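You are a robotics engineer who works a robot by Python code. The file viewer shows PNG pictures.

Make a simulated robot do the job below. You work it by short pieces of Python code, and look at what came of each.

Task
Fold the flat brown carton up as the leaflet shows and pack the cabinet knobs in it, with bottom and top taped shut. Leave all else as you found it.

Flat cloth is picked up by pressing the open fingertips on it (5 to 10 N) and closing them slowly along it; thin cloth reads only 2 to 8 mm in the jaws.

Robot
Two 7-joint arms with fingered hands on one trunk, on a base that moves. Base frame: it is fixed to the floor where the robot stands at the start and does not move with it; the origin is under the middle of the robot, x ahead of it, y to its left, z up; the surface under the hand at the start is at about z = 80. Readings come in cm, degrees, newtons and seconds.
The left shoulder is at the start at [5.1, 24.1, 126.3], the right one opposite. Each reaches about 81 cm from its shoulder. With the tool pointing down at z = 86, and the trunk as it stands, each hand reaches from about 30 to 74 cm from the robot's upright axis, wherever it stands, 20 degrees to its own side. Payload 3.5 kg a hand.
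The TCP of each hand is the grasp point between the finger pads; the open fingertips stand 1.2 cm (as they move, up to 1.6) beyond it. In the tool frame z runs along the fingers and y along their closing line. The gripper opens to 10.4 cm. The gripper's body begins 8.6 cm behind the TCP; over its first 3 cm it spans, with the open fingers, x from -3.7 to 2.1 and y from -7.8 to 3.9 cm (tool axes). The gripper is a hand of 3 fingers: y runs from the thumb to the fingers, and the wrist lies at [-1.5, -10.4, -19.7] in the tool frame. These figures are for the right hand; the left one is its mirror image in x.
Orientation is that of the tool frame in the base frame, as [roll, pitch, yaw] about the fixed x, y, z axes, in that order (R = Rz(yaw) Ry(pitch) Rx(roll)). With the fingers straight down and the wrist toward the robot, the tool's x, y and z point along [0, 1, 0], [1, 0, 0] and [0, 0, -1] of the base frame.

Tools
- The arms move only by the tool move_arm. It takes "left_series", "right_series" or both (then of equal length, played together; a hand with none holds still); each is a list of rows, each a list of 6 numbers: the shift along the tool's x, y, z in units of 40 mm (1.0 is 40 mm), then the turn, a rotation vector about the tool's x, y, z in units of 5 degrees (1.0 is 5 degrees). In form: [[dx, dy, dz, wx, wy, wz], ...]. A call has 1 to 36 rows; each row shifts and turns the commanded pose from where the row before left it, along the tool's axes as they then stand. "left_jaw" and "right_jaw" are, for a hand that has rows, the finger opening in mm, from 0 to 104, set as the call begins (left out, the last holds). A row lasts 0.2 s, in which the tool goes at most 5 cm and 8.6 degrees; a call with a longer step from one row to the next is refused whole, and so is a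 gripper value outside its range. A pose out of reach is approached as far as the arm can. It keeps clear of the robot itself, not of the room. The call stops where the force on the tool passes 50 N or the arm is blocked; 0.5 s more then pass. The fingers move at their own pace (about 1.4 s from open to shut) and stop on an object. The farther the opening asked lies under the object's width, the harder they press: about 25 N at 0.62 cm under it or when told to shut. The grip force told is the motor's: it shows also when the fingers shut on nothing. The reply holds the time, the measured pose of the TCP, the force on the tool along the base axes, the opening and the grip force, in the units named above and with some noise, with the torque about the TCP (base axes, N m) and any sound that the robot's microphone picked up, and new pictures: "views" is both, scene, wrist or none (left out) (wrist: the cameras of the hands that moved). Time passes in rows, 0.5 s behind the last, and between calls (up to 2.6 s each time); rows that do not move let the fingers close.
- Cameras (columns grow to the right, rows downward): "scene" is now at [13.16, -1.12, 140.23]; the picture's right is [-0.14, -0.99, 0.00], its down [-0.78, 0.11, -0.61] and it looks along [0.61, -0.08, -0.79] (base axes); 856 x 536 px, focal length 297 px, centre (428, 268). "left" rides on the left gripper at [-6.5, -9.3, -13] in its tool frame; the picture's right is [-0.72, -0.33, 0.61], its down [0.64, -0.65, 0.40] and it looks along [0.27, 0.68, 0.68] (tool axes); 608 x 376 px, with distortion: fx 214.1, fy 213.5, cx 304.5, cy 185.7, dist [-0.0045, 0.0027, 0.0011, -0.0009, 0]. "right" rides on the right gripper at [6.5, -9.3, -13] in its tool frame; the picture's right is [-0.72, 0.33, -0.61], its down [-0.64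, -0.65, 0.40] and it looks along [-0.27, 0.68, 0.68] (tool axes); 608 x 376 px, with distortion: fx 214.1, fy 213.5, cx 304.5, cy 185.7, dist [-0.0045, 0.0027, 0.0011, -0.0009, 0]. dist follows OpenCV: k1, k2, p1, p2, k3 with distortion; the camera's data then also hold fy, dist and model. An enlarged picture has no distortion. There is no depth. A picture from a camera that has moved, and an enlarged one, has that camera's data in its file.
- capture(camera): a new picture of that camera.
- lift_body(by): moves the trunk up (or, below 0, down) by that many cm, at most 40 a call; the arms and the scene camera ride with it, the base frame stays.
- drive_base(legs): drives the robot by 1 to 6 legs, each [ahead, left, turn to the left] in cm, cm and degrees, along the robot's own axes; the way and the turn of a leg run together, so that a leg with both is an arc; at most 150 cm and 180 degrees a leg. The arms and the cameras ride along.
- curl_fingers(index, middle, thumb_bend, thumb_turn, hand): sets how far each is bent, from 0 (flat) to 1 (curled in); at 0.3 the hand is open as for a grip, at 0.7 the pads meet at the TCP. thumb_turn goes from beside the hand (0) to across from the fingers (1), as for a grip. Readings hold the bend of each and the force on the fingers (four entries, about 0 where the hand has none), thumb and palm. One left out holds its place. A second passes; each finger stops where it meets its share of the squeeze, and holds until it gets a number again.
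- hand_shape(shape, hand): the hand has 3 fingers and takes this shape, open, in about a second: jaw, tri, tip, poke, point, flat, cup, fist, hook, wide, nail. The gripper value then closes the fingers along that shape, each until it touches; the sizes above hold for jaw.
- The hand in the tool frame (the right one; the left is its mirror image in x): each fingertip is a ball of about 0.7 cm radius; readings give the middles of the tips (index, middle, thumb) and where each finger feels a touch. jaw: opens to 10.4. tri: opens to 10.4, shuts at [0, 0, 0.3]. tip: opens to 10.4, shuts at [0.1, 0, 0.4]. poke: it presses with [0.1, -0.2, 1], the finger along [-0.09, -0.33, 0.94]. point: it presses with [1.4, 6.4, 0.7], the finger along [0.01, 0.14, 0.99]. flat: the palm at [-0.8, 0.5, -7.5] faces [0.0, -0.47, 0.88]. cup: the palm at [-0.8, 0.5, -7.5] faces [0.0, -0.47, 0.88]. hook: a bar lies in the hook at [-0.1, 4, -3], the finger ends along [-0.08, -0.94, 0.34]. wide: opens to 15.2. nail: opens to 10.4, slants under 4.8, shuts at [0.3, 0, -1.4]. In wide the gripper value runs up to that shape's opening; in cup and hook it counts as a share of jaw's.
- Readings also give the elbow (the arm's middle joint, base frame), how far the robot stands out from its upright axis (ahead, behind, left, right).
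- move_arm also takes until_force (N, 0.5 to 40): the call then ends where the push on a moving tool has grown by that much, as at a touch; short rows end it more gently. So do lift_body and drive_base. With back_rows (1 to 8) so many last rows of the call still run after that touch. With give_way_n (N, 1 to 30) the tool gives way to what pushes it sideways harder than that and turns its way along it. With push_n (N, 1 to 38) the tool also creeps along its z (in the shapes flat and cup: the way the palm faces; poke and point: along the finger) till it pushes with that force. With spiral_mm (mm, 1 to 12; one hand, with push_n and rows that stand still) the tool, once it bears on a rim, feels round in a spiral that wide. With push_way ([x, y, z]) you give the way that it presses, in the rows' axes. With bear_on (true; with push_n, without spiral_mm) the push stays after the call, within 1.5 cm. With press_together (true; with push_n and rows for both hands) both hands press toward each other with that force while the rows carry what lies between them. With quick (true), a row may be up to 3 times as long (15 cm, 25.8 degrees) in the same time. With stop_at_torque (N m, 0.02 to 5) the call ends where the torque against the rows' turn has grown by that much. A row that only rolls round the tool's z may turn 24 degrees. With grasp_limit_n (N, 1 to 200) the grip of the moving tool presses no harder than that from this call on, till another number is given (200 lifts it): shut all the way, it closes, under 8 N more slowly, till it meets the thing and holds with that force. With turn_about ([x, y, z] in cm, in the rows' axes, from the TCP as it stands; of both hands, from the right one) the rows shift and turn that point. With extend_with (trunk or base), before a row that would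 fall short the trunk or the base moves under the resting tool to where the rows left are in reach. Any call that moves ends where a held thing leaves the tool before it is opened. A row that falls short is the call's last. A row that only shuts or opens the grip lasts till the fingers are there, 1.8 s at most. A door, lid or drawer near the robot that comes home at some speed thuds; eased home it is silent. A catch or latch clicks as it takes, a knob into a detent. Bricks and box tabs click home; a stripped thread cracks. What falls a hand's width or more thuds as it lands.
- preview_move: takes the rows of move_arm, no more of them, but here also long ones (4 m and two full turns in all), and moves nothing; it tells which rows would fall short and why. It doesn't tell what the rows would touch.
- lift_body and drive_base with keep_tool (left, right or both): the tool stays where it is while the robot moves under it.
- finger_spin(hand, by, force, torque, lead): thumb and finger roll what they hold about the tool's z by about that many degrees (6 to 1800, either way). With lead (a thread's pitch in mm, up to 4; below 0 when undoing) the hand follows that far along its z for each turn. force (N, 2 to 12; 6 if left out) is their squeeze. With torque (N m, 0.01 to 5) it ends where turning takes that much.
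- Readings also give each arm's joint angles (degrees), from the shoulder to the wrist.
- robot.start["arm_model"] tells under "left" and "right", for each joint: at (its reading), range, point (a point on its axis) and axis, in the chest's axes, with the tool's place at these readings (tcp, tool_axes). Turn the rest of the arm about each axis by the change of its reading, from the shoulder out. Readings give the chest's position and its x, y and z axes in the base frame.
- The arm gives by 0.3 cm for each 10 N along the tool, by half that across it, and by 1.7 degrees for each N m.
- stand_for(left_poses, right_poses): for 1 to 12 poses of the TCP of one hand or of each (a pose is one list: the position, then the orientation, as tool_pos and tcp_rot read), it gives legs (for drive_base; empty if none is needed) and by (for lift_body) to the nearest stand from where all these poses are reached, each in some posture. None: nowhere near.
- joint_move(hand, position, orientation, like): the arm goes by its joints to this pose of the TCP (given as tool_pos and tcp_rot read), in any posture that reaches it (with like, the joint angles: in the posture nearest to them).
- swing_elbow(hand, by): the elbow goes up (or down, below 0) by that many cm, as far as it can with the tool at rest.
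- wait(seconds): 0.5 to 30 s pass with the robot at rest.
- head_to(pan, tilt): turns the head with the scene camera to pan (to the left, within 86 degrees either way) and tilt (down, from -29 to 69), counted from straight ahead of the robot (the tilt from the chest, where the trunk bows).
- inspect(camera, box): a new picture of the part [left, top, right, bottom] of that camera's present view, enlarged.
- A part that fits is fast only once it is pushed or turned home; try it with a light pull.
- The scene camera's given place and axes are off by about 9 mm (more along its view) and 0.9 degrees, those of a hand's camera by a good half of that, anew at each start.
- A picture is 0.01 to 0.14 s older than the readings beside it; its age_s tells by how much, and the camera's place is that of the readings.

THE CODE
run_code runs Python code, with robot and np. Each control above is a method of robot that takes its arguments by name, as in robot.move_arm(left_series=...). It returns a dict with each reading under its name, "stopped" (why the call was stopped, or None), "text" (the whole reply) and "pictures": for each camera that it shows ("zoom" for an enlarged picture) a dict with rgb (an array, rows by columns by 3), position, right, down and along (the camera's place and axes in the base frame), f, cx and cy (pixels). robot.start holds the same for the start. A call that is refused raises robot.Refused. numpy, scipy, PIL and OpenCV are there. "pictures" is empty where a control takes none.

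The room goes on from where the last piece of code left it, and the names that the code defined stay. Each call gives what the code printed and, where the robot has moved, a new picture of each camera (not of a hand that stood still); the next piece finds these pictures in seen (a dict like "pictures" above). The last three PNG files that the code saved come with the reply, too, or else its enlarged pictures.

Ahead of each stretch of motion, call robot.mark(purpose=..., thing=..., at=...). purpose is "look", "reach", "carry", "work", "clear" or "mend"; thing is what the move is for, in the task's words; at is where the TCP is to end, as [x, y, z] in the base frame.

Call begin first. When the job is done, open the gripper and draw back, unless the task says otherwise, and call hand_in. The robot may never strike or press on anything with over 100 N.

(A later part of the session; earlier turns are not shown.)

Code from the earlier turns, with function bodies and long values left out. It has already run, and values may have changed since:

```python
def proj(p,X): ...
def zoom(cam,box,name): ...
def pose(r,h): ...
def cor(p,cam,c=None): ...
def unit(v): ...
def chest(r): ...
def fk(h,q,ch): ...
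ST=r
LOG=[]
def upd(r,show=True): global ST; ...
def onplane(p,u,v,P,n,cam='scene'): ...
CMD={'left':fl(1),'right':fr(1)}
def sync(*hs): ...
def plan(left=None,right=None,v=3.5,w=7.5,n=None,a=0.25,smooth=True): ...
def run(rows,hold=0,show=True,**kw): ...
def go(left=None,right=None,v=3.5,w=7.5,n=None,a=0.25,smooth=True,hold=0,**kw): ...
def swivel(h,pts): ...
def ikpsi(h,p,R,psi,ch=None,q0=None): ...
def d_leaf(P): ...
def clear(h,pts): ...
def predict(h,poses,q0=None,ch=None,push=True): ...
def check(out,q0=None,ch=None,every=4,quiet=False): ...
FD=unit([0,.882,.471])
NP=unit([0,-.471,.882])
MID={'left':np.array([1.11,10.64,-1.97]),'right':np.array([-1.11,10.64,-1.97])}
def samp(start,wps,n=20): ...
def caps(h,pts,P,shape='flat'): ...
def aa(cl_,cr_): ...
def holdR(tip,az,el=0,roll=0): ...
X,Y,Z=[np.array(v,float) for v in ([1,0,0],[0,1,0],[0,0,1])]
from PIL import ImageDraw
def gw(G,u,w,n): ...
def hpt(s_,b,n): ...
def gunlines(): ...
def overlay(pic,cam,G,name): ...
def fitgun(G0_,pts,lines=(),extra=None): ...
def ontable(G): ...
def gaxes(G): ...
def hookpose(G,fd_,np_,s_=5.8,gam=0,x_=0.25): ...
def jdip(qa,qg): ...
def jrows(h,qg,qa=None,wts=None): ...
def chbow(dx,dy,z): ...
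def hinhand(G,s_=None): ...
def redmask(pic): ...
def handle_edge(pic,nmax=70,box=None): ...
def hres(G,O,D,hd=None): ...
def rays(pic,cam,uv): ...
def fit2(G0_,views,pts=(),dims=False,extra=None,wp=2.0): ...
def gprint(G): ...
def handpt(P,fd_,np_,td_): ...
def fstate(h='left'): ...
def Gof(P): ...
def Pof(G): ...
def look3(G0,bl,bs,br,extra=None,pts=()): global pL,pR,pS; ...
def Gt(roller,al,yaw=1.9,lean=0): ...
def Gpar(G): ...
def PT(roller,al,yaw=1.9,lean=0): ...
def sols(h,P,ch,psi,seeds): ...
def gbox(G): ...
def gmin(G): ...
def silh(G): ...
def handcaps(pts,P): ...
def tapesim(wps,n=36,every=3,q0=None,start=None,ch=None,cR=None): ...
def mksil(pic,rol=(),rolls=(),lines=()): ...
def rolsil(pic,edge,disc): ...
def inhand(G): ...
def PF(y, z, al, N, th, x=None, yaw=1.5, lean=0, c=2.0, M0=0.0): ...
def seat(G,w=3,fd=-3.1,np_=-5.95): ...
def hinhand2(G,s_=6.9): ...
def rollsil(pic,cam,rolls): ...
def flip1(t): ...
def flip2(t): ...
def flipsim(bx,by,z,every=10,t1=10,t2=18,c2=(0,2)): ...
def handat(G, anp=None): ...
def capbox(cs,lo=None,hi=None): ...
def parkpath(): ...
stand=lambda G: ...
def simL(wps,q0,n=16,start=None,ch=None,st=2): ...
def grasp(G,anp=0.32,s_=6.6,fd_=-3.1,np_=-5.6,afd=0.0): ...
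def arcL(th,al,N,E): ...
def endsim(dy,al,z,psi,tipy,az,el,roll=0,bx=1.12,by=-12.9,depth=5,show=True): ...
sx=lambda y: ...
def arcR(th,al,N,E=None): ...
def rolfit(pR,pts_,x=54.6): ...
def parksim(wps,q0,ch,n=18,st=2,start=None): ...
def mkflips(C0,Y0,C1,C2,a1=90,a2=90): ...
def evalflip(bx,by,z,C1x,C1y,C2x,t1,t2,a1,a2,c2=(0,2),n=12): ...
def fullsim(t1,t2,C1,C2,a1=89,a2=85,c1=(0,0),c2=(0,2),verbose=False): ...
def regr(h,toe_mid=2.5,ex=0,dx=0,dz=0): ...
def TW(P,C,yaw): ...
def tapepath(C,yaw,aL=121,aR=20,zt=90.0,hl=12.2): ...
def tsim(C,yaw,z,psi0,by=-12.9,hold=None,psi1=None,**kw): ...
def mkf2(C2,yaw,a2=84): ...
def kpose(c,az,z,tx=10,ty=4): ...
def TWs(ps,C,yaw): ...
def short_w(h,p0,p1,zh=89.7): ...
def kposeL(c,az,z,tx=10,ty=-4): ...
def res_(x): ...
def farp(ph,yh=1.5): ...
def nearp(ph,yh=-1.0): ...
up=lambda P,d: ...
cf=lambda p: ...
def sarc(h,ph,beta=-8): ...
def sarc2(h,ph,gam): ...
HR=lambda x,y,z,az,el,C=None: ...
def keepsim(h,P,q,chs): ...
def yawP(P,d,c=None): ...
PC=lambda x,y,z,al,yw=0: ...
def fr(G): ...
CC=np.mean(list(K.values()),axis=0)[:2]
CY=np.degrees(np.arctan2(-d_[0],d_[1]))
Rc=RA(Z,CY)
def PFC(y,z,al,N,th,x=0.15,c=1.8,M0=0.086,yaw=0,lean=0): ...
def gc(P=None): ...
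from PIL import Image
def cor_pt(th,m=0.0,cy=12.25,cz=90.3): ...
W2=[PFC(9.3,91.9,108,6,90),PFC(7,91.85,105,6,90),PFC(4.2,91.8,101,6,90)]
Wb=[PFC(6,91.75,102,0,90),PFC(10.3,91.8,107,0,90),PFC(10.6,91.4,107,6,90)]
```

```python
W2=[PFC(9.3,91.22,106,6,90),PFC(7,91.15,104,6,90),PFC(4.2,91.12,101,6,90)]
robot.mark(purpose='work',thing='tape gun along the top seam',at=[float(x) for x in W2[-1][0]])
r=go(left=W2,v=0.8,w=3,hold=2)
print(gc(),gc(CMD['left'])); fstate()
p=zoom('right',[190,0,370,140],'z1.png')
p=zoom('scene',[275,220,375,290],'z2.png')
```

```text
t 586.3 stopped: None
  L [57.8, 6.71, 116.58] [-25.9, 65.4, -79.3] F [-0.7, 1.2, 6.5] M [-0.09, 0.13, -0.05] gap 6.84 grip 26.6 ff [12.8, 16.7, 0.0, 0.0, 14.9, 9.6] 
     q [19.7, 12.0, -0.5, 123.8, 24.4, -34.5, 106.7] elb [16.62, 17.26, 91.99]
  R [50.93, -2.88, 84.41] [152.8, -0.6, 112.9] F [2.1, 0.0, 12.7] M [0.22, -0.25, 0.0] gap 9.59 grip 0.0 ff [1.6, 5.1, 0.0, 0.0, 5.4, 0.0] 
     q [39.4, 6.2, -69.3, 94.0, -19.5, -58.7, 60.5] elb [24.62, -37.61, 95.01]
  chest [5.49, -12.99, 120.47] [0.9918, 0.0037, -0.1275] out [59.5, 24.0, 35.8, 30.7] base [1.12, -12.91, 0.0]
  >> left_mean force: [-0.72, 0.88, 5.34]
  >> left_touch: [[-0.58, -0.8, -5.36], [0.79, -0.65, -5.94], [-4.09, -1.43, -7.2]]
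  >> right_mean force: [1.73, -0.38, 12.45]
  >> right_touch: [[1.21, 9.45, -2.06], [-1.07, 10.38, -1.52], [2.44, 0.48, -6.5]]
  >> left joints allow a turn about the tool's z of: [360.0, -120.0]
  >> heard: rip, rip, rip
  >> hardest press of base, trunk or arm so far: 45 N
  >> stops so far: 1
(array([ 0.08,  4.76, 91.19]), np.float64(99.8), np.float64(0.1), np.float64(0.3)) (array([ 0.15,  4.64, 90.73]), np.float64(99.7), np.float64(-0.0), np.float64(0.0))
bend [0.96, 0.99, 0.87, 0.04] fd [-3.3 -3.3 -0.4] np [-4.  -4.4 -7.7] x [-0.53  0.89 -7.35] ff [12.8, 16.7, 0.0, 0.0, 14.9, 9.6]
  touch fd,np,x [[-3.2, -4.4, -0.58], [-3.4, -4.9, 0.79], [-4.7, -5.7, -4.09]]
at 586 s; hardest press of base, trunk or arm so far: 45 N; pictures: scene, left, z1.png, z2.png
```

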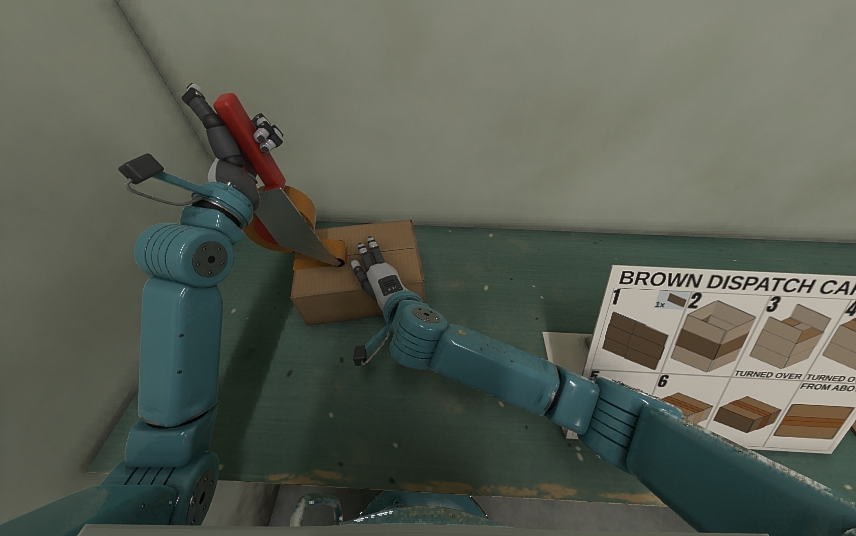

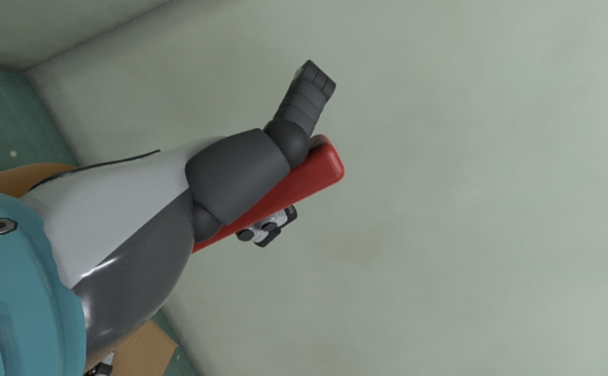

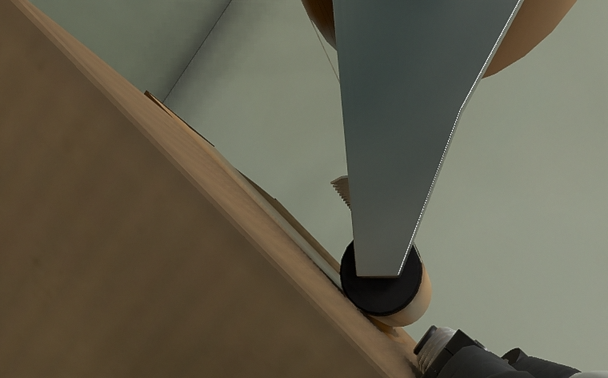

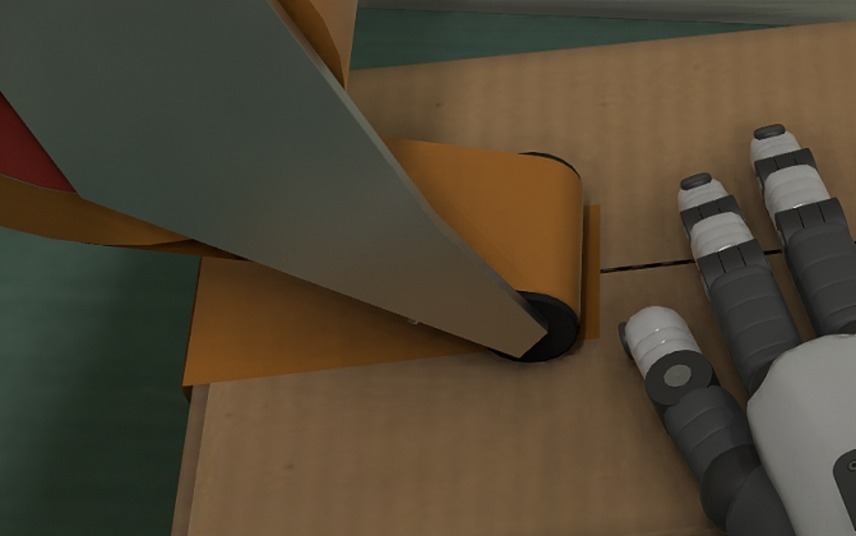

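```python
PR=pose(ST,'right'); print('mid tip',cf(PR[0]+PR[1]@MID['right']), 'fd',np.round(Rc.T@PR[1]@np.array(FD),2),'np',np.round(Rc.T@PR[1]@np.array(NP),2))
HR2=TW(holdR([-5.8,-1.0,90.1],22,2),CC,CY)
for by,z in ((-12.9,120.4),(-18,119.5),(-18,120.4),(-16,120.4)):
    tsim(CC,CY,z,20,by=by,hold=HR2,psi1=60)
```

```text
mid tip [ 3.  -2.7 91. ] fd [ 0.98  0.22 -0.02] np [-0.02  0.01 -1.  ]
C [55.83  1.54] yaw 10.17265573874955 z 120.4 R [ 23  11 -64 110 -20 -56  44] [ 17. -40.  92.] [ 28. -15.  97.] {'leaf': 6.4, 'benc': 4.9} 
    0 [  5  17  21 106 111 -23  47] psi 20 elb [ 9. 21. 92.] wr [35. 29. 98.] lw 3.8 aa 11.9 roller fing leaf  
    1 [  3  32  14 113 104  -8  66] psi 37 elb [ 9. 28. 95.] wr [ 35.  29. 103.] lw 3.8 aa 11.1 roller fing leaf  
    2 [  8  62 -11 119 121  21  60] psi 70 elb [ 11.  37. 105.] wr [ 36.  25. 107.] lw -4.3 aa 9.9 roller fing leaf  
    3 [ 51  52 -54 125 158  45   3] psi 68 elb [ 23.  33. 107.] wr [ 39.  11. 111.] lw -0.7 aa 2.7 roller fing leaf  
    4 [ 49   8 -47 106 164  59 -58] psi 34 elb [29. 13. 99.] wr [ 42.  -8. 113.] lw 19.3 aa 2.4 roller fing leaf  ERR 0.2
    5 [ 67 -19 -68  56 163  61 -59] psi 49 elb [ 32.  -1. 107.] wr [ 45. -26. 109.] lw 23.0 aa 6.0 fore wr leaf (np.float64(6.8), 'wr') 
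    6 [ 70 -23 -74  33 164  55 -58] psi 57 elb [ 32.  -3. 109.] wr [ 49. -24. 103.] lw 23.0 aa 5.8 fore hand leaf (np.float64(6.3), 'cam') ERR 9.0
    7 [ 67 -23 -81  15 162  46 -51] psi 65 elb [ 31.  -3. 107.] wr [ 52. -18.  96.] lw 23.0 aa 2.8 fore hand leaf (np.float64(5.5), 'cam') ERR 19.1
C [55.83  1.54] yaw 10.17265573874955 z 119.5 R [ 28   3 -69 104 -22 -60  48] [ 20. -41.  91.] [ 28. -15.  97.] {'leaf': 4.2, 'benc': 4.5} 
    0 [  8  20  28 101 113 -30  49] psi 20 elb [11. 17. 91.] wr [35. 29. 98.] lw 3.8 aa 11.9 roller fing leaf  
    1 [  7  29  24 107 107 -21  64] psi 30 elb [10. 22. 93.] wr [ 35.  29. 103.] lw 3.8 aa 11.1 roller fing leaf  
    2 [  5  41  14 115  74 -10  97] psi 43 elb [10. 26. 97.] wr [ 36.  25. 107.] lw 6.8 aa 9.9 roller fing leaf  
    3 [ 24  16   0 125  27 -42 101] psi 16 elb [19. 14. 92.] wr [ 39.  11. 111.] lw 18.6 aa 2.7 roller fing leaf  
    4 [ 61  25 -59 112  -8 -62 139] psi 56 elb [ 31.  17. 103.] wr [ 42.  -8. 113.] lw 15.5 aa 2.4 roller fing leaf  
    5 [ 75  -5 -81  73  -4 -67 129] psi 69 elb [ 36.   0. 108.] wr [ 45. -26. 109.] lw 28.1 aa 8.0 fore hand leaf (np.float64(6.8), 'wr') 
    6 [ 75 -15 -86  56  -3 -64 125] psi 70 elb [ 34.  -4. 108.] wr [ 46. -30. 105.] lw 28.1 aa 5.9 fore wr leaf (np.float64(3.4), 'wr') 
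    7 [ 70 -20 -90  41  -8 -56 129] psi 71 elb [ 32.  -7. 107.] wr [ 46. -30.  99.] lw 28.1 aa 2.3 elb wr leaf (np.float64(2.4), 'wr') 
C [55.83  1.54] yaw 10.17265573874955 z 120.4 R [ 28   4 -69 102 -23 -58  49] [ 19. -41.  92.] [ 28. -15.  97.] {'leaf': 5.0, 'benc': 5.3} 
    0 [  8  19  27  99 115 -30  45] psi 20 elb [10. 17. 92.] wr [35. 29. 98.] lw 3.8 aa 11.9 roller fing leaf  
    1 [  6  29  24 106 111 -21  59] psi 30 elb [10. 22. 94.] wr [ 35.  29. 103.] lw 3.8 aa 11.1 roller fing leaf  
    2 [  1  56   5 113 101   8  80] psi 63 elb [  9.  31. 103.] wr [ 36.  25. 107.] lw 2.0 aa 9.9 roller fing leaf  
    3 [ 48  61 -51 124 157  38  10] psi 74 elb [ 20.  31. 109.] wr [ 39.  11. 111.] lw 1.5 aa 2.7 roller fing leaf  
    4 [ 78  31 -82 112 164  63 -19] psi 78 elb [ 34.  19. 112.] wr [ 42.  -8. 113.] lw 13.0 aa 2.4 roller fing leaf  ERR 2.6
    5 [ 58 -11 -59  71 159  62 -70] psi 38 elb [ 31.  -2. 103.] wr [ 45. -26. 109.] lw 28.1 aa 3.1 elb hand leaf (np.float64(6.8), 'wr') 
    6 [ 64 -17 -70  54 163  60 -65] psi 50 elb [ 32.  -5. 106.] wr [ 46. -30. 105.] lw 28.1 aa 2.8 elb wr leaf (np.float64(3.4), 'wr') 
    7 [ 63 -22 -76  38 160  52 -57] psi 54 elb [ 30.  -8. 106.] wr [ 46. -30.  99.] lw 28.1 aa 0.7 elb wr leaf (np.float64(2.4), 'wr') 
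C [55.83  1.54] yaw 10.17265573874955 z 120.4 R [ 26   7 -68 105 -22 -58  47] [ 18. -41.  92.] [ 28. -15.  97.] {'leaf': 5.4, 'benc': 5.1} 
    0 [  7  18  25 102 114 -28  46] psi 20 elb [10. 19. 92.] wr [35. 29. 98.] lw 3.8 aa 11.9 roller fing leaf  
    1 [  5  29  20 109 108 -17  61] psi 32 elb [ 9. 24. 94.] wr [ 35.  29. 103.] lw 3.8 aa 11.1 roller fing leaf  
    2 [  3  61  -2 116 110  15  72] psi 69 elb [  9.  34. 105.] wr [ 36.  25. 107.] lw -1.1 aa 9.9 roller fing leaf  
    3 [ 50  57 -52 124 158  41   7] psi 72 elb [ 21.  32. 108.] wr [ 39.  11. 111.] lw 0.5 aa 2.7 roller fing leaf  
    4 [ 65  24 -66 110 164  63 -34] psi 61 elb [ 32.  18. 106.] wr [ 42.  -8. 113.] lw 14.3 aa 2.4 roller fing leaf  ERR 1.8
    5 [ 63 -13 -65  66 163  63 -64] psi 46 elb [ 32.  -1. 105.] wr [ 45. -26. 109.] lw 26.1 aa 5.0 fore hand leaf (np.float64(6.8), 'wr') 
    6 [ 66 -22 -71  46 163  58 -63] psi 51 elb [ 31.  -6. 107.] wr [ 46. -30. 105.] lw 26.1 aa 3.4 elb wr leaf (np.float64(3.4), 'wr') 
    7 [ 66 -23 -80  28 162  50 -53] psi 61 elb [ 31.  -6. 107.] wr [ 48. -26.  98.] lw 26.1 aa 2.3 fore wr leaf (np.float64(5.5), 'cam') ERR 7.1
at 586 s; hardest press of base, trunk or arm so far: 45 N; pictures: none, as the robot has not moved
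```

```python
print(MID, [np.round(cf(PR[0]+PR[1]@np.array(t)),2) for t in ST['right_touch']], [np.round(cf(PR[0]+PR[1]@np.array(t)),2) for t in ST['right_fingertips']])
HRa=TW(holdR([2.0,-2.6,92.0],13,2),CC,CY); HRb=TW(holdR([-4.8,-1.3,92.0],21,4),CC,CY); HR2=TW(holdR([-5.8,-1.0,90.7],22,4),CC,CY)
sync('right')
rows,out=plan(right=[HRa,HRb,HR2],v=2.0,w=4)
res=check(out,every=2)
cL=handcaps(fk('left',np.array(ST['left_joint angles']),chest(ST))[2],pose(ST,'left'))
for P,x in zip(out['right'],res['right']): print('%.1f %s %s'%aa(cL,caps('right',x[3],P,'flat')),end=' | ')
print()
for t in ST['right_fingertips']: print(np.round(cf(HR2[0]+HR2[1]@np.array(t)),2))
print(np.round(cf(HR2[0]+HR2[1]@np.array(ST['right_touch'][2])),2))
qR=res['right'][-1][0]; qL=np.array(ST['left_joint angles'])
chs=[chbow(1.12,by,120.45-(by+12.9)/(-5.1)*0.0) for by in np.linspace(-12.9,-18,6)]
for (a,b) in zip(keepsim('right',HR2,qR,chs),keepsim('left',pose(ST,'left'),qL,chs)):
    print(np.round(a[0]).astype(int),np.round(a[1][3],1),{k[:4]:round(float(v),1) for k,v in a[2].items() if v<8},'|',np.round(b[0]).astype(int),np.round(b[1][3],1),round(swivel('left',b[1])))
```

```text
{'left': array([ 1.11, 10.64, -1.97]), 'right': array([-1.11, 10.64, -1.97])} [array([ 1.4, -0.7, 90.6]), array([ 3. , -2.7, 90.5]), array([-8.6, -1.7, 90.4])] [array([ 1.4, -0.8, 91. ]), array([ 3. , -2.6, 90.9]), array([-3.5,  0.5, 91.4])]
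r 1 [49.1 -3.2 85.6] [ 44   9 -76 100 -15 -65  64] psi 46 elb [ 26.3 -39.   96.5] wr [ 33.3 -12.   98.8] 
r 3 [45.5 -3.9 85.8] [ 46  13 -80 108 -13 -67  65] psi 49 elb [ 26.5 -41.2  97. ] wr [ 30.6 -13.6  99.3] 
r 5 [42.6 -4.3 85.4] [ 44  16 -82 112 -13 -67  64] psi 49 elb [ 25.8 -42.5  96.7] wr [ 28.4 -14.8  99.1] 
r 6 [42.2 -4.3 84.6] [ 43  16 -83 112 -15 -66  64] psi 49 elb [ 25.4 -42.7  96.4] wr [ 28.1 -14.9  98.3] 
right min clearance {'lwall': 44.3, 'leaf': 0.9, 'bwall': 36.2, 'bench': 9.0} max err 0.0 0.0
1.6 roller thumb | 2.2 roller thumb | 3.0 roller fing | 2.7 roller fing | 2.8 roller fing | 3.0 roller fing | 3.2 roller fing | 
[-7.7  0.6 90.7]
[-5.8 -0.9 90.6]
[-12.7   1.2  91.4]
[-17.4  -1.9  90.7]
[ 43  16 -83 112 -15 -66  64] [ 25.4 -42.7  96.4] {'leaf': 1.8} | [ 19  12   0 124  24 -34 107] [16.6 17.4 91.9] 13
[ 43  14 -83 111 -15 -66  64] [ 25.5 -42.7  96.2] {'leaf': 1.6} | [ 19  14   1 124  26 -34 107] [16.4 17.4 92.1] 14
[ 44  12 -83 109 -15 -66  64] [ 25.7 -42.7  96.1] {'leaf': 1.4} | [ 19  16   2 124  28 -33 107] [16.2 17.4 92.4] 16
[ 44  11 -83 107 -15 -67  64] [ 25.8 -42.7  96.1] {'leaf': 1.3} | [ 18  18   2 123  30 -32 107] [16.  17.4 92.6] 18
[ 44   9 -83 105 -15 -67  64] [ 25.8 -42.7  96. ] {'leaf': 1.2} | [ 18  20   3 123  32 -31 107] [15.8 17.4 92.9] 20
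[ 44   7 -84 104 -15 -67  64] [ 25.9 -42.7  96. ] {'leaf': 1.2} | [ 18  22   4 122  35 -31 107] [15.5 17.4 93.3] 22
at 586 s; hardest press of base, trunk or arm so far: 45 N; pictures: none, as the robot has not moved
```

```python
last=None
for l in LOG:
    q=np.array(l['right_joint angles'])
    if q[1]<10 and (last is None or np.abs(q-last).max()>3):
        ch=chest(l); pts=fk('right',q,ch)[2]
        print(l['time'],np.round(q).astype(int),'psi',round(swivel('right',pts)),'elb',l['right_elbow'],'ch',np.round(ch[1].T@(np.array(l['right_elbow'])-ch[0]),1),'leaf %.1f'%(d_leaf(np.array(l['right_elbow']))-6.8))
        last=q
```

```text
10.1 [  56    7   -1   63   15 -112   91] psi 6 elb [30.88, -27.72, 104.14] ch [ 28.7 -27.7 -14.6] leaf 4.8
21.2 [  57    2  -13   51   13 -100   99] psi 12 elb [31.3, -24.44, 104.31] ch [ 28.9 -24.5 -14.2] leaf 7.3
23.9 [ 57   6 -12  46  14 -95  92] psi 14 elb [31.0, -26.67, 104.7] ch [ 28.7 -26.6 -14. ] leaf 5.7
33.1 [  58    8   -5   48   27 -100   89] psi 9 elb [31.71, -27.99, 105.3] ch [ 29.4 -28.1 -13.5] leaf 4.6
41.5 [ 25   7 -24 113  -2 -90  24] psi 14 elb [18.31, -26.25, 94.13] ch [ 17.3 -26.2 -26.1] leaf 10.0
89.9 [ 47   9 -34  77  18 -89  32] psi 29 elb [27.3, -27.02, 100.1] ch [ 25.5 -26.9 -19. ] leaf 6.0
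133.5 [ 10   2 -29  84 -23 -13 125] psi 6 elb [10.84, -35.8, 97.86] ch [  9.3 -23.9 -29.4] leaf 15.0
135.2 [ 10  -3 -29  79 -32 -12 130] psi 0 elb [11.18, -32.82, 98.46] ch [  9.6 -20.9 -28.8] leaf 15.3
142.7 [ 69  -1 -44  39  68 -96 124] psi 39 elb [33.67, -33.51, 116.96] ch [ 30.6 -21.5  -8.9] leaf 6.7
149.5 [ 68   3 -52  76  57 -88 144] psi 46 elb [33.71, -35.33, 115.68] ch [ 30.9 -23.4  -9.9] leaf 5.4
152.1 [ 63   6 -54  76  57 -82 142] psi 47 elb [32.28, -36.26, 113.66] ch [ 29.5 -24.3 -12. ] leaf 4.9
153.7 [ 52  -7 -32  72  36 -92 128] psi 20 elb [28.8, -31.02, 117.37] ch [ 26.9 -19.1 -16.6] leaf 10.8
158.4 [ 52   1 -48  65  44 -79 130] psi 36 elb [28.64, -34.27, 116.98] ch [ 26.9 -22.4 -16.9] leaf 9.9
171.1 [ 30   8 -68 103 -11 -70  51] psi 34 elb [19.47, -37.25, 108.76] ch [ 18.1 -25.4 -25.4] leaf 13.2
174.1 [ 28   4 -68  91 -21 -60  58] psi 32 elb [19.1, -35.73, 108.5] ch [ 17.8 -23.8 -25.7] leaf 13.4
177.6 [ 38  -5 -74  67 -27 -52  75] psi 41 elb [22.68, -30.22, 111.29] ch [ 21.3 -18.3 -22.8] leaf 12.7
180.0 [ 40  -5 -78  66 -27 -52  80] psi 46 elb [23.47, -30.55, 111.76] ch [ 22.1 -18.5 -22.3] leaf 12.2
190.8 [ 44  -5 -85  65 -25 -53  86] psi 54 elb [24.66, -30.72, 112.81] ch [ 23.1 -18.8 -21.4] leaf 11.7
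195.4 [ 33  -8 -66  65 -35 -46  71] psi 30 elb [20.22, -29.46, 110.12] ch [ 18.8 -17.6 -24.2] leaf 14.4
336.4 [  7   1 -32 107 -11 -29 106] psi 1 elb [9.85, -36.0, 91.58] ch [  8.  -23.  -29.8] leaf 12.7
337.6 [  9   1 -33 114 -11 -35 105] psi 1 elb [10.76, -35.63, 88.55] ch [  8.9 -22.7 -29.5] leaf 10.3
381.0 [ 13  -3 -41 107 -24 -37 118] psi 2 elb [12.84, -33.61, 89.05] ch [ 10.9 -20.6 -28.7] leaf 9.0
382.6 [ 10  -4 -38  95 -28 -25 122] psi 0 elb [11.27, -33.34, 94.78] ch [  9.5 -20.5 -28.8] leaf 13.3
386.8 [ 43   9 -78 109 -15 -69  61] psi 45 elb [25.12, -38.61, 100.65] ch [ 22.9 -25.6 -21.9] leaf 4.2
392.7 [ 41   9 -79 107 -19 -66  62] psi 44 elb [24.49, -38.95, 100.44] ch [ 22.2 -26.1 -22.2] leaf 4.6
399.8 [ 39   9 -79 106 -24 -62  65] psi 43 elb [23.59, -38.82, 99.76] ch [ 21.3 -26.  -23. ] leaf 5.1
435.0 [ -7  -3 -23 119   8 -35  81] psi -10 elb [2.57, -34.17, 97.76] ch [  0.9 -21.2 -30.3] leaf 22.2
438.4 [  5  -2 -29  92  -2 -15  96] psi -3 elb [8.13, -34.05, 97.98] ch [  6.5 -21.1 -29.6] leaf 17.5
445.5 [ 57  -1 -47  62  61 -90 137] psi 36 elb [30.81, -34.39, 111.09] ch [ 28.1 -21.5 -14.9] leaf 4.8
447.2 [ 51   5 -46  74  58 -88 138] psi 37 elb [29.29, -37.62, 108.38] ch [ 26.8 -24.7 -17.7] leaf 4.6
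453.1 [  2   1 -41  90 -58 -16 155] psi -1 elb [6.65, -35.5, 97.75] ch [  5.1 -22.6 -30. ] leaf 18.6
460.0 [ 65  -7 -54  34  68 -78 118] psi 44 elb [32.41, -30.55, 114.62] ch [ 29.6 -17.7 -11.2] leaf 6.7
461.9 [ 63   3 -62  52  76 -78 125] psi 54 elb [32.35, -36.07, 113.22] ch [ 29.6 -23.1 -12.4] leaf 4.6
463.3 [ 55  -6 -34  44  51 -88 116] psi 25 elb [29.78, -31.93, 118.73] ch [ 28.  -19.1 -15.1] leaf 10.8
484.7 [ 52   2 -46  69  48 -80 127] psi 35 elb [28.64, -35.69, 116.77] ch [ 27.  -23.  -17.1] leaf 9.7
493.3 [ 62 -11 -82  35  73 -51 125] psi 67 elb [29.59, -28.65, 120.7] ch [ 27.8 -16.  -13.1] leaf 13.4
499.7 [  69    7 -117  108   11  -67   92] psi 88 elb [31.72, -38.09, 121.76] ch [ 29.8 -25.4 -12. ] leaf 11.5
506.2 [ 21   2 -74  76 -38 -44  78] psi 28 elb [15.38, -35.0, 106.73] ch [ 14.5 -21.9 -27.7] leaf 15.7
516.2 [ 62  -6 -84  39  73 -49 122] psi 70 elb [29.98, -30.92, 120.07] ch [ 28.1 -18.  -13.9] leaf 11.9
517.5 [ 62 -10 -85  34  71 -50 122] psi 71 elb [29.87, -28.93, 120.28] ch [ 28.  -16.  -13.7] leaf 12.8
519.9 [ 69   0 -82  57  74 -55 133] psi 72 elb [32.56, -33.74, 123.34] ch [ 30.6 -20.9 -10.5] leaf 12.7
531.5 [ 21   2 -65  76 -29 -40  58] psi 25 elb [15.35, -35.1, 106.68] ch [ 14.2 -22.2 -27.8] leaf 15.7
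534.6 [ 31  -4 -69  52 -46 -31  87] psi 36 elb [20.01, -31.78, 109.14] ch [ 18.7 -18.9 -25.2] leaf 13.5
536.6 [ 35   4 -71  78 -26 -47  68] psi 39 elb [22.2, -36.15, 101.59] ch [ 20.4 -23.3 -24.2] leaf 7.2
538.3 [ 40   6 -69  94 -18 -59  60] psi 39 elb [24.78, -37.47, 95.34] ch [ 22.3 -24.5 -22.6] leaf 1.8
at 586 s; hardest press of base, trunk or arm so far: 45 N; pictures: none, as the robot has not moved
```

```python
ch=chest(ST); q0=np.array(ST['right_joint angles'])
for psi in (32,27,22):
    q,e,ea,pts=ikpsi('right',*pose(ST,'right'),psi,ch,q0); print('psi',psi,np.round(q).astype(int),np.round(pts[3],1),'now',np.round(fk('right',q0,ch)[2][3],1))
    for push in (False,True):
        pr=predict('right',out['right'],q,ch,push=push); print('   push',push,np.round(pr[-1][0]).astype(int),np.round(pr[-1][3][3],1),'leaf',round(min(clear('right',x[3])['leaf'] for x in pr),1))
    pr=predict('right',[HR2]*3,pr[-1][0] if 0 else predict('right',out['right'],q,ch,push=False)[-1][0],chbow(1.12,-18,120),push=False); print('   base -18',np.round(pr[-1][0]).astype(int),np.round(pr[-1][3][3],1),{k[:4]:round(float(v),1) for k,v in clear('right',pr[-1][3]).items() if v<8})
```

```text
psi 32 [ 35   4 -64  94 -21 -57  55] [ 22.8 -36.7  94. ] now [ 24.5 -37.5  95.1]
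   push False [ 30  13 -70 112 -16 -62  49] [ 20.2 -41.2  93. ] leaf 2.8
   push True [ 41  16 -81 112 -15 -65  62] [ 24.6 -42.6  95.8] leaf 1.4
   base -18 [ 32   4 -71 104 -19 -64  49] [ 20.9 -41.3  92.5] {'leaf': 3.6, 'benc': 5.7}
psi 27 [ 32   3 -61  94 -22 -56  51] [ 21.5 -35.9  93.3] now [ 24.5 -37.5  95.1]
   push False [ 27  12 -66 112 -17 -61  45] [ 18.6 -40.6  92.2] leaf 3.5
   push True [ 37  15 -77 112 -15 -64  57] [ 23.1 -42.2  94.7] leaf 2.1
   base -18 [ 28   2 -68 104 -20 -62  45] [ 19.4 -40.7  91.8] {'leaf': 4.6, 'benc': 5.0}
psi 22 [ 29   1 -57  94 -23 -54  47] [ 20.2 -35.   92.7] now [ 24.5 -37.5  95.1]
   push False [ 23  10 -62 112 -17 -60  40] [ 17.1 -39.8  91.6] leaf 4.4
   push True [ 36  15 -76 112 -16 -64  56] [ 22.6 -42.1  94.4] leaf 2.6
   base -18 [ 25   1 -65 104 -20 -61  41] [ 17.8 -40.   91.2] {'leaf': 5.7, 'benc': 4.5}
at 586 s; hardest press of base, trunk or arm so far: 45 N; pictures: none, as the robot has not moved
```

```python
robot.mark(purpose='reach',thing='near top flap, to steady the carton',at=[float(x) for x in HR2[0]])
r=upd(robot.swing_elbow(hand='right',by=-2.0),False); sync('right'); print(ST['right_joint angles'],ST['right_elbow'],ST['right_ft_force'],ST['left_ft_force'])
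r=go(right=[HRa,HRb,TW(holdR([-5.8,-1.0,91.0],22,4),CC,CY)],v=2.0,w=4)
print('leaf',d_leaf(np.array(ST['right_elbow']))-6.8)
r=run({'right':[[0]*6]*6},push_n=13,bear_on=True)
PR=pose(ST,'right'); print([None if t is None else np.round(cf(PR[0]+PR[1]@np.array(t)),2) for t in ST['right_touch']], [np.round(cf(PR[0]+PR[1]@np.array(t)),2) for t in ST['right_fingertips']])
print(gc(),gc(CMD['left'])); fstate()
p=zoom('scene',[200,170,460,333],'z1.png')
```

```text
[32.8, 3.2, -61.4, 94.1, -21.4, -56.1, 51.6] [21.72, -36.14, 93.64] [1.4, 0.6, 12.7] [-0.5, 0.9, 5.5]
t 589.2 stopped: None
  L [57.81, 6.65, 116.61] [-26.1, 65.3, -79.3] F [0.1, 1.3, 5.3] M [-0.12, 0.15, -0.03] gap 6.84 grip 26.9 ff [12.5, 16.7, 0.0, 0.1, 15.3, 9.4] 
     q [19.8, 11.9, -0.5, 123.9, 24.4, -34.6, 106.8] elb [16.55, 17.58, 91.89]
  R [42.4, -4.55, 84.61] [156.3, 0.0, 121.3] F [3.9, -1.2, 7.4] M [0.37, -0.27, -0.25] gap 0.0 grip 0.0 ff [2.4, 4.5, 0.0, 0.1, 0.0, 0.0] 
     q [26.4, 11.3, -65.2, 112.0, -16.8, -61.9, 44.3] elb [18.78, -40.37, 92.09]
  chest [5.62, -12.94, 120.35] [0.9917, 0.0036, -0.1284] out [58.2, 24.0, 35.8, 34.0] base [1.12, -12.91, 0.0]
  >> left_touch: [[-0.56, -0.86, -5.46], [0.81, -0.67, -5.87], [-4.16, -1.28, -7.2]]
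  >> right_touch: [[1.13, 9.62, -2.21], [-1.17, 10.64, -1.81], -]
  >> right joints allow a turn about the tool's z of: [30.0, -260.0]
  >> hardest press of base, trunk or arm so far: 45 N
  >> stops so far: 1
leaf 5.256733729718804
t 590.9 stopped: None
  L [57.8, 6.65, 116.6] [-26.1, 65.3, -79.3] F [-0.2, 0.8, 6.1] M [-0.12, 0.14, -0.02] gap 6.84 grip 26.9 ff [12.5, 16.9, 0.1, 0.1, 15.2, 9.2] 
     q [19.8, 11.9, -0.5, 123.9, 24.4, -34.5, 106.8] elb [16.55, 17.58, 91.89]
  R [42.61, -4.52, 84.53] [155.3, 0.0, 121.4] F [6.2, 0.2, 13.3] M [0.56, -0.52, -0.31] gap 0.0 grip 0.0 ff [5.8, 7.1, 0.0, 0.0, 0.1, 0.0] 
     q [25.9, 11.8, -65.2, 111.7, -17.9, -59.9, 45.0] elb [18.31, -40.26, 92.19]
  chest [5.61, -12.94, 120.35] [0.9917, 0.0037, -0.1283] out [58.2, 24.0, 35.8, 34.2] base [1.12, -12.91, 0.0]
  >> left_mean force: [-0.47, 0.87, 5.32]
  >> left_touch: [[-0.6, -0.87, -5.57], [0.78, -0.73, -5.92], [-4.16, -1.4, -7.25]]
  >> right_mean force: [5.69, -0.64, 10.77]
  >> right_touch: [[1.22, 9.47, -2.21], [-1.12, 10.46, -1.76], -]
  >> right joints allow a turn about the tool's z of: [30.0, -80.0]
  >> hardest press of base, trunk or arm so far: 45 N
  >> stops so far: 1
[array([-7.4,  0.3, 90.5]), array([-5.5, -1.5, 90.5]), None] [array([-7.3,  0.3, 90.9]), array([-5.4, -1.5, 90.9]), array([-12.5,   1.2,  91.2])]
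(array([ 0.03,  4.65, 91.21]), np.float64(99.9), np.float64(0.3), np.float64(0.4)) (array([ 0.15,  4.64, 90.73]), np.float64(99.7), np.float64(-0.0), np.float64(0.0))
bend [0.96, 0.99, 0.87, 0.04] fd [-3.3 -3.3 -0.4] np [-4.  -4.4 -7.7] x [-0.53  0.89 -7.35] ff [12.5, 16.9, 0.1, 0.1, 15.2, 9.2]
  touch fd,np,x [[-3.4, -4.5, -0.6], [-3.4, -4.9, 0.78], [-4.7, -5.7, -4.16]]
at 591 s; hardest press of base, trunk or arm so far: 45 N; pictures: scene, right, z1.png
```

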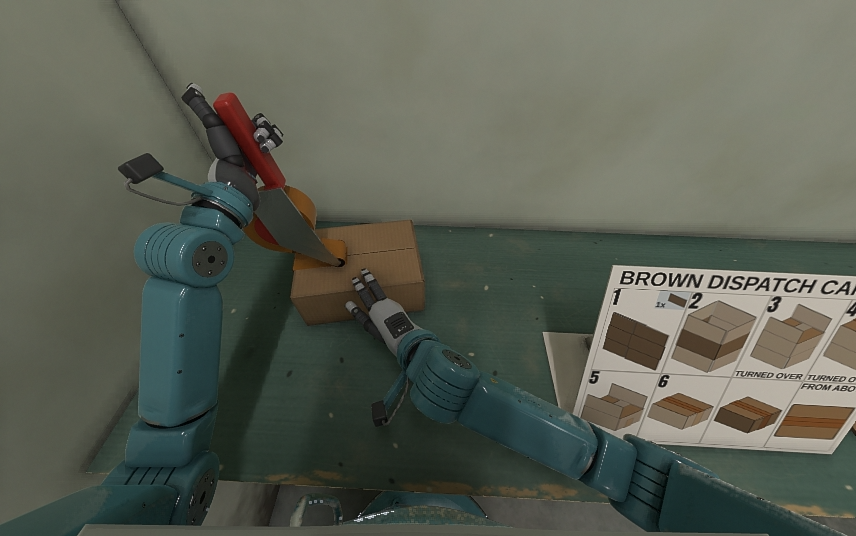

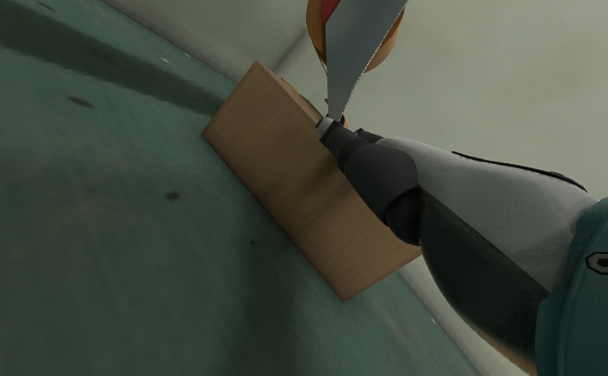

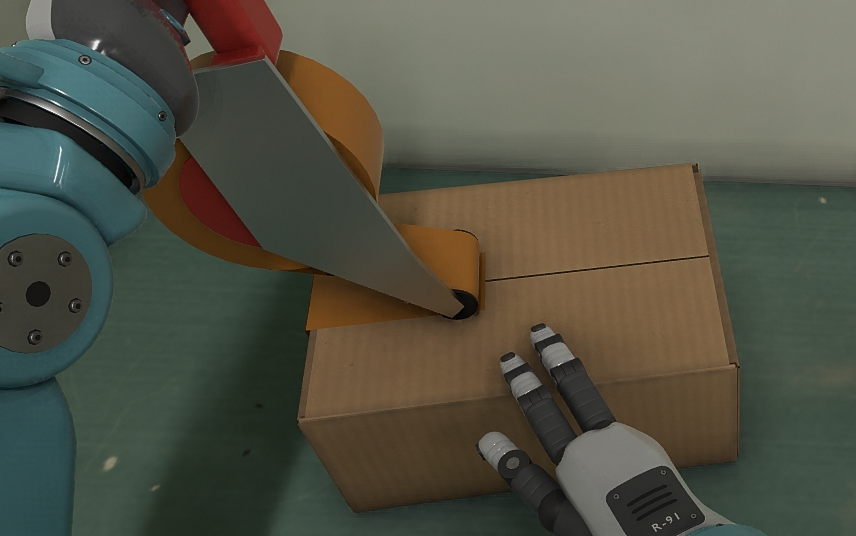

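```python
def d_leaf2(P):
    tri_=np.array([[25.6,80],[41.2,106.1],[56,80]]); q=P[[0,2]]; d=1e9; inside=True
    for i in range(3):
        a,b=tri_[i],tri_[(i+1)%3]; t=np.clip((q-a)@(b-a)/((b-a)@(b-a)),0,1); d=min(d,np.linalg.norm(q-a-t*(b-a)))
        if (b-a)[0]*(q-a)[1]-(b-a)[1]*(q-a)[0]>0: inside=False
    if inside: d=0
    return np.hypot(d,max(P[1]+36.3,0))
def leafc(hc): return min((round(float(min(d_leaf2(c[1]+(c[2]-c[1])*t) for t in np.linspace(0,1,6))-c[3]),1),c[0]) for c in hc)
def runsim(seq,q,ch,cR,n=4):
    P0=seq[0]
    for w in seq[1:]:
        if np.isscalar(w):
            q,e,ea,pts=ikpsi('left',*P0,w,ch,q); b=P0; lab='swing'
        else:
            pr=predict('left',samp(P0,[w],n),q,ch,push=False); q,e,ea,pts=pr[-1]; b=P0=w; lab=''
        hc=handcaps(pts,b)
        print('  ',lab,gc(b)[0],gc(b)[1],np.round(q).astype(int),'psi',round(swivel('left',pts)),'elb',np.round(pts[3]),'wr',np.round(pts[5]),'lw %.1f'%clear('left',pts)['lwall'],'aa %.1f %s %s'%aa(hc,cR),'leaf',leafc(hc),'ERR %.1f'%e if e>.15 else '')
    return q
top=lambda y,al,N=7,z=91.25:PFC(y,z,al,N,90)
for by,zc in ((-18,120.35),(-19.5,120.35),(-18,119.3)):
    ch=chbow(1.12,by,zc); print(by,zc)
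    qR=predict('right',[pose(ST,'right')]*2,None,ch,push=False)[-1]; cR=caps('right',qR[3],pose(ST,'right'),'flat'); print('  R',np.round(qR[0]).astype(int),np.round(qR[3][3],1),{k[:4]:round(float(v),1) for k,v in clear('right',qR[3]).items() if v<8})
    q=predict('left',[pose(ST,'left')]*2,None,ch,push=False)[-1][0]
    runsim([CMD['left'],top(1,90),top(-2,78),58,top(-5,64),top(-8.5,48),top(-11.5,35),PC(.15,-13.2,90.6,28),PC(.15,-13.5,89.5,20),PC(.15,-13.5,85.3,20)],q,ch,cR)
```

```text
-18 120.35
  R [ 27   3 -67 103 -21 -61  45] [ 19.  -40.8  92. ] {'leaf': 5.0, 'benc': 5.2}
    [ 0.15  1.18 90.9 ] 89.5 [ 24  13  -5 123  20 -40 103] psi 15 elb [19. 13. 93.] wr [ 39.   8. 111.] lw 20.2 aa 0.9 roller fing leaf (37.3, 'roller') 
    [ 0.15 -2.16 90.87] 78.6 [ 29   5 -15 119   6 -47  99] psi 10 elb [21.  8. 93.] wr [ 41.   0. 112.] lw 24.7 aa 0.8 roller fing leaf (32.5, 'hand') 
   swing [ 0.15 -2.16 90.87] 78.6 [ 52  38 -51 119 -12 -50 157] psi 58 elb [ 26.  23. 104.] wr [ 41.   0. 112.] lw 9.4 aa 0.8 roller fing leaf (32.5, 'hand') 
    [ 0.15 -5.49 90.67] 65.8 [ 60  26 -61 111 -11 -59 145] psi 57 elb [ 31.  17. 104.] wr [ 42.  -8. 112.] lw 15.4 aa 2.7 plate2 fing leaf (24.8, 'wr') 
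    [ 0.15 -9.19 90.3 ] 50.9 [ 66  11 -70  95 -11 -64 136] psi 59 elb [ 34.   9. 105.] wr [ 44. -17. 111.] lw 23.1 aa 5.8 plate2 fing leaf (15.2, 'cam') 
    [  0.15 -12.19  89.96] 38.7 [ 69  -2 -76  77 -10 -65 131] psi 61 elb [ 35.   2. 107.] wr [ 45. -24. 109.] lw 28.1 aa 6.1 fore hand leaf (8.6, 'cam') 
    [  0.15 -13.2   90.6 ] 28.0 [ 71 -11 -79  62  -8 -64 125] psi 64 elb [ 34.  -2. 108.] wr [ 46. -28. 107.] lw 28.1 aa 5.3 fore wr leaf (4.8, 'wr') 
    [  0.15 -13.5   89.5 ] 20.0 [ 71 -18 -83  48  -8 -60 122] psi 65 elb [ 33.  -6. 108.] wr [ 46. -30. 104.] lw 28.1 aa 3.0 elb wr leaf (2.1, 'wr') 
    [  0.15 -13.5   85.3 ] 20.0 [ 67 -22 -85  38 -12 -54 127] psi 65 elb [ 31.  -8. 107.] wr [ 46. -30. 100.] lw 28.1 aa 0.8 elb wr leaf (1.4, 'wr') 
-19.5 120.35
  R [ 28   0 -68 101 -22 -61  46] [ 19.1 -40.8  92.2] {'leaf': 5.0, 'benc': 5.4}
    [ 0.15  1.18 90.9 ] 89.5 [ 23  16  -4 123  22 -39 104] psi 17 elb [18. 13. 93.] wr [ 39.   8. 111.] lw 20.2 aa 0.9 roller fing leaf (37.3, 'roller') 
    [ 0.15 -2.16 90.87] 78.6 [ 29   8 -14 120   8 -46 100] psi 13 elb [21.  8. 93.] wr [ 41.   0. 112.] lw 24.7 aa 0.8 roller fing leaf (32.5, 'hand') 
   swing [ 0.15 -2.16 90.87] 78.6 [ 50  40 -49 120 -11 -47 156] psi 58 elb [ 26.  22. 103.] wr [ 41.   0. 112.] lw 10.1 aa 0.8 roller fing leaf (32.5, 'hand') 
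    [ 0.15 -5.49 90.67] 65.8 [ 59  28 -59 112 -10 -57 144] psi 57 elb [ 30.  16. 104.] wr [ 42.  -8. 112.] lw 15.9 aa 2.7 plate2 fing leaf (24.8, 'wr') 
    [ 0.15 -9.19 90.3 ] 50.9 [ 65  13 -68  97 -11 -64 135] psi 58 elb [ 34.   9. 105.] wr [ 44. -17. 111.] lw 23.4 aa 5.8 plate2 fing leaf (15.2, 'cam') 
    [  0.15 -12.19  89.96] 38.7 [ 68   1 -74  80 -10 -65 129] psi 60 elb [ 34.   2. 106.] wr [ 45. -24. 109.] lw 29.6 aa 5.7 fore hand leaf (8.6, 'cam') 
    [  0.15 -13.2   90.6 ] 28.0 [ 70  -8 -78  67  -8 -64 123] psi 63 elb [ 34.  -2. 107.] wr [ 46. -28. 107.] lw 29.6 aa 5.0 fore hand leaf (4.8, 'wr') 
    [  0.15 -13.5   89.5 ] 20.0 [ 70 -15 -82  54  -8 -62 121] psi 64 elb [ 33.  -6. 107.] wr [ 46. -30. 104.] lw 29.6 aa 3.0 elb wr leaf (2.1, 'wr') 
    [  0.15 -13.5   85.3 ] 20.0 [ 66 -17 -84  45 -12 -56 126] psi 64 elb [ 32.  -7. 106.] wr [ 46. -30. 100.] lw 29.6 aa 0.9 elb wr leaf (1.4, 'wr') 
-18 119.3
  R [ 28   2 -67 105 -20 -63  45] [ 19.4 -40.6  91. ] {'leaf': 4.2, 'benc': 4.2}
    [ 0.15  1.18 90.9 ] 89.5 [ 25  13  -5 124  19 -42 104] psi 15 elb [19. 13. 92.] wr [ 39.   8. 111.] lw 20.0 aa 0.9 roller fing leaf (37.3, 'roller') 
    [ 0.15 -2.16 90.87] 78.6 [ 31   6 -15 121   5 -49 100] psi 11 elb [22.  8. 92.] wr [ 41.   0. 112.] lw 24.4 aa 0.8 roller fing leaf (32.5, 'hand') 
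   swing [ 0.15 -2.16 90.87] 78.6 [ 53  39 -51 121 -10 -51 156] psi 58 elb [ 27.  23. 103.] wr [ 41.   0. 112.] lw 9.3 aa 0.8 roller fing leaf (32.5, 'hand') 
    [ 0.15 -5.49 90.67] 65.8 [ 62  26 -61 112 -10 -60 145] psi 58 elb [ 32.  17. 104.] wr [ 42.  -8. 112.] lw 15.4 aa 2.7 plate2 fing leaf (24.8, 'wr') 
    [ 0.15 -9.19 90.3 ] 50.9 [ 68  11 -69  96 -10 -66 136] psi 59 elb [ 34.   9. 105.] wr [ 44. -17. 111.] lw 23.0 aa 5.8 plate2 fing leaf (15.2, 'cam') 
    [  0.15 -12.19  89.96] 38.7 [ 71  -2 -75  79  -9 -66 130] psi 62 elb [ 35.   2. 106.] wr [ 45. -24. 109.] lw 28.1 aa 5.9 fore hand leaf (8.6, 'cam') 
    [  0.15 -13.2   90.6 ] 28.0 [ 73 -11 -79  64  -7 -65 124] psi 64 elb [ 35.  -2. 107.] wr [ 46. -28. 107.] lw 28.1 aa 5.1 fore hand leaf (4.8, 'wr') 
    [  0.15 -13.5   89.5 ] 20.0 [ 72 -18 -83  51  -6 -62 121] psi 66 elb [ 33.  -6. 107.] wr [ 46. -30. 104.] lw 28.1 aa 3.0 elb wr leaf (2.1, 'wr') 
    [  0.15 -13.5   85.3 ] 20.0 [ 69 -20 -85  42 -10 -56 126] psi 66 elb [ 32.  -7. 106.] wr [ 46. -30. 100.] lw 28.1 aa 0.9 elb wr leaf (1.4, 'wr')
at 591 s; hardest press of base, trunk or arm so far: 45 N; pictures: none, as the robot has not moved
```

```python
r=robot.capture(camera='scene'); S=r['pictures']['scene']
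p=zoom('scene',[520,240,760,470],'z1.png'); ZL=p
p=zoom('scene',[110,170,290,310],'z2.png'); ZW=p
```

```text
at 591 s; hardest press of base, trunk or arm so far: 45 N; pictures: z1.png, z2.png
```

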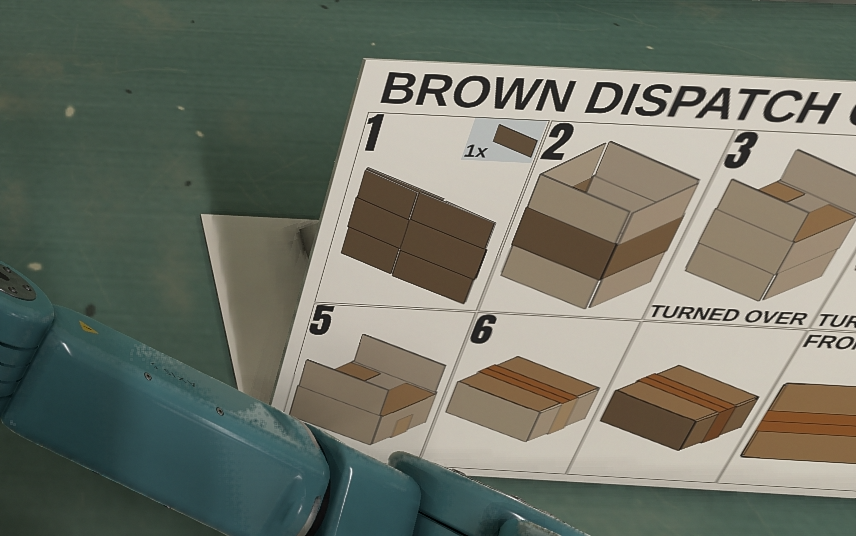

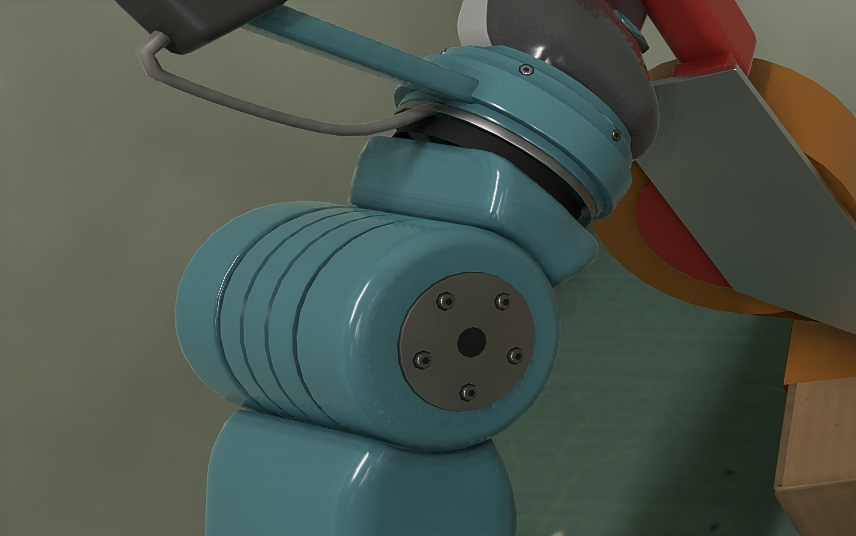

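```python
print('base corner',onplane(ZL,201,214,[0,0,80.2],Z),'base edge',onplane(ZL,238,392,[0,0,80.2],Z))
for yy in (-36.0,-36.4,-37): print('ridge at y',yy,onplane(ZL,364,59,[0,yy,0],Y),onplane(ZL,272,404,[0,yy,0],Y))
a,B,pts,axs=fk('left',np.array(ST['left_joint angles']),chest(ST)); W_=pts[5]; ax=axs[5]; print(W_,ax)
pc=cor(ZW,'scene')
im=Image.fromarray(np.asarray(ZW['rgb']).astype('uint8')); d=ImageDraw.Draw(im)
e1=unit(np.cross(ax,Z)); e2=np.cross(ax,e1)
for h_,r_,c_ in ((4.6,3.2,(0,255,0)),(-4.6,3.2,(255,0,0)),(0,3.2,(0,0,255))):
    d.line([tuple(proj(pc,W_+ax*h_+r_*(e1*np.cos(t)+e2*np.sin(t)))) for t in np.linspace(0,2*np.pi,40)],fill=c_)
im.save('z3.png')
ch=chbow(1.12,-19,120.35)
for al in (20,23):
    q,e,ea,pts=ikpsi('left',*PC(.15,-13.5,85.3,al),64,ch,[66,-17,-84,45,-12,-56,126]); a,B,pts,axs=fk('left',q,ch); print(al,np.round(pts[5],1),np.round(axs[5],2),np.round(axs[6],2))
```

```text
base corner [ 44.63 -36.43  80.2 ] base edge [ 30.04 -35.87  80.2 ]
ridge at y -36.0 [ 40.29 -36.   106.77] [ 28.12 -36.    84.93]
ridge at y -36.4 [ 40.71 -36.4  106.28] [ 28.33 -36.4   84.06]
ridge at y -37 [ 41.33 -37.   105.55] [ 28.64 -37.    82.76]
[ 38.02  14.51 109.73] [-0.26 -0.96  0.09]
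20 [ 46.  -30.4  99.6] [-0.37  0.01 -0.93] [-0.92  0.1   0.37]
23 [ 45.9 -29.6 100.4] [-0.36 -0.01 -0.93] [-0.93  0.12  0.35]
at 591 s; hardest press of base, trunk or arm so far: 45 N; pictures: z3.png
```

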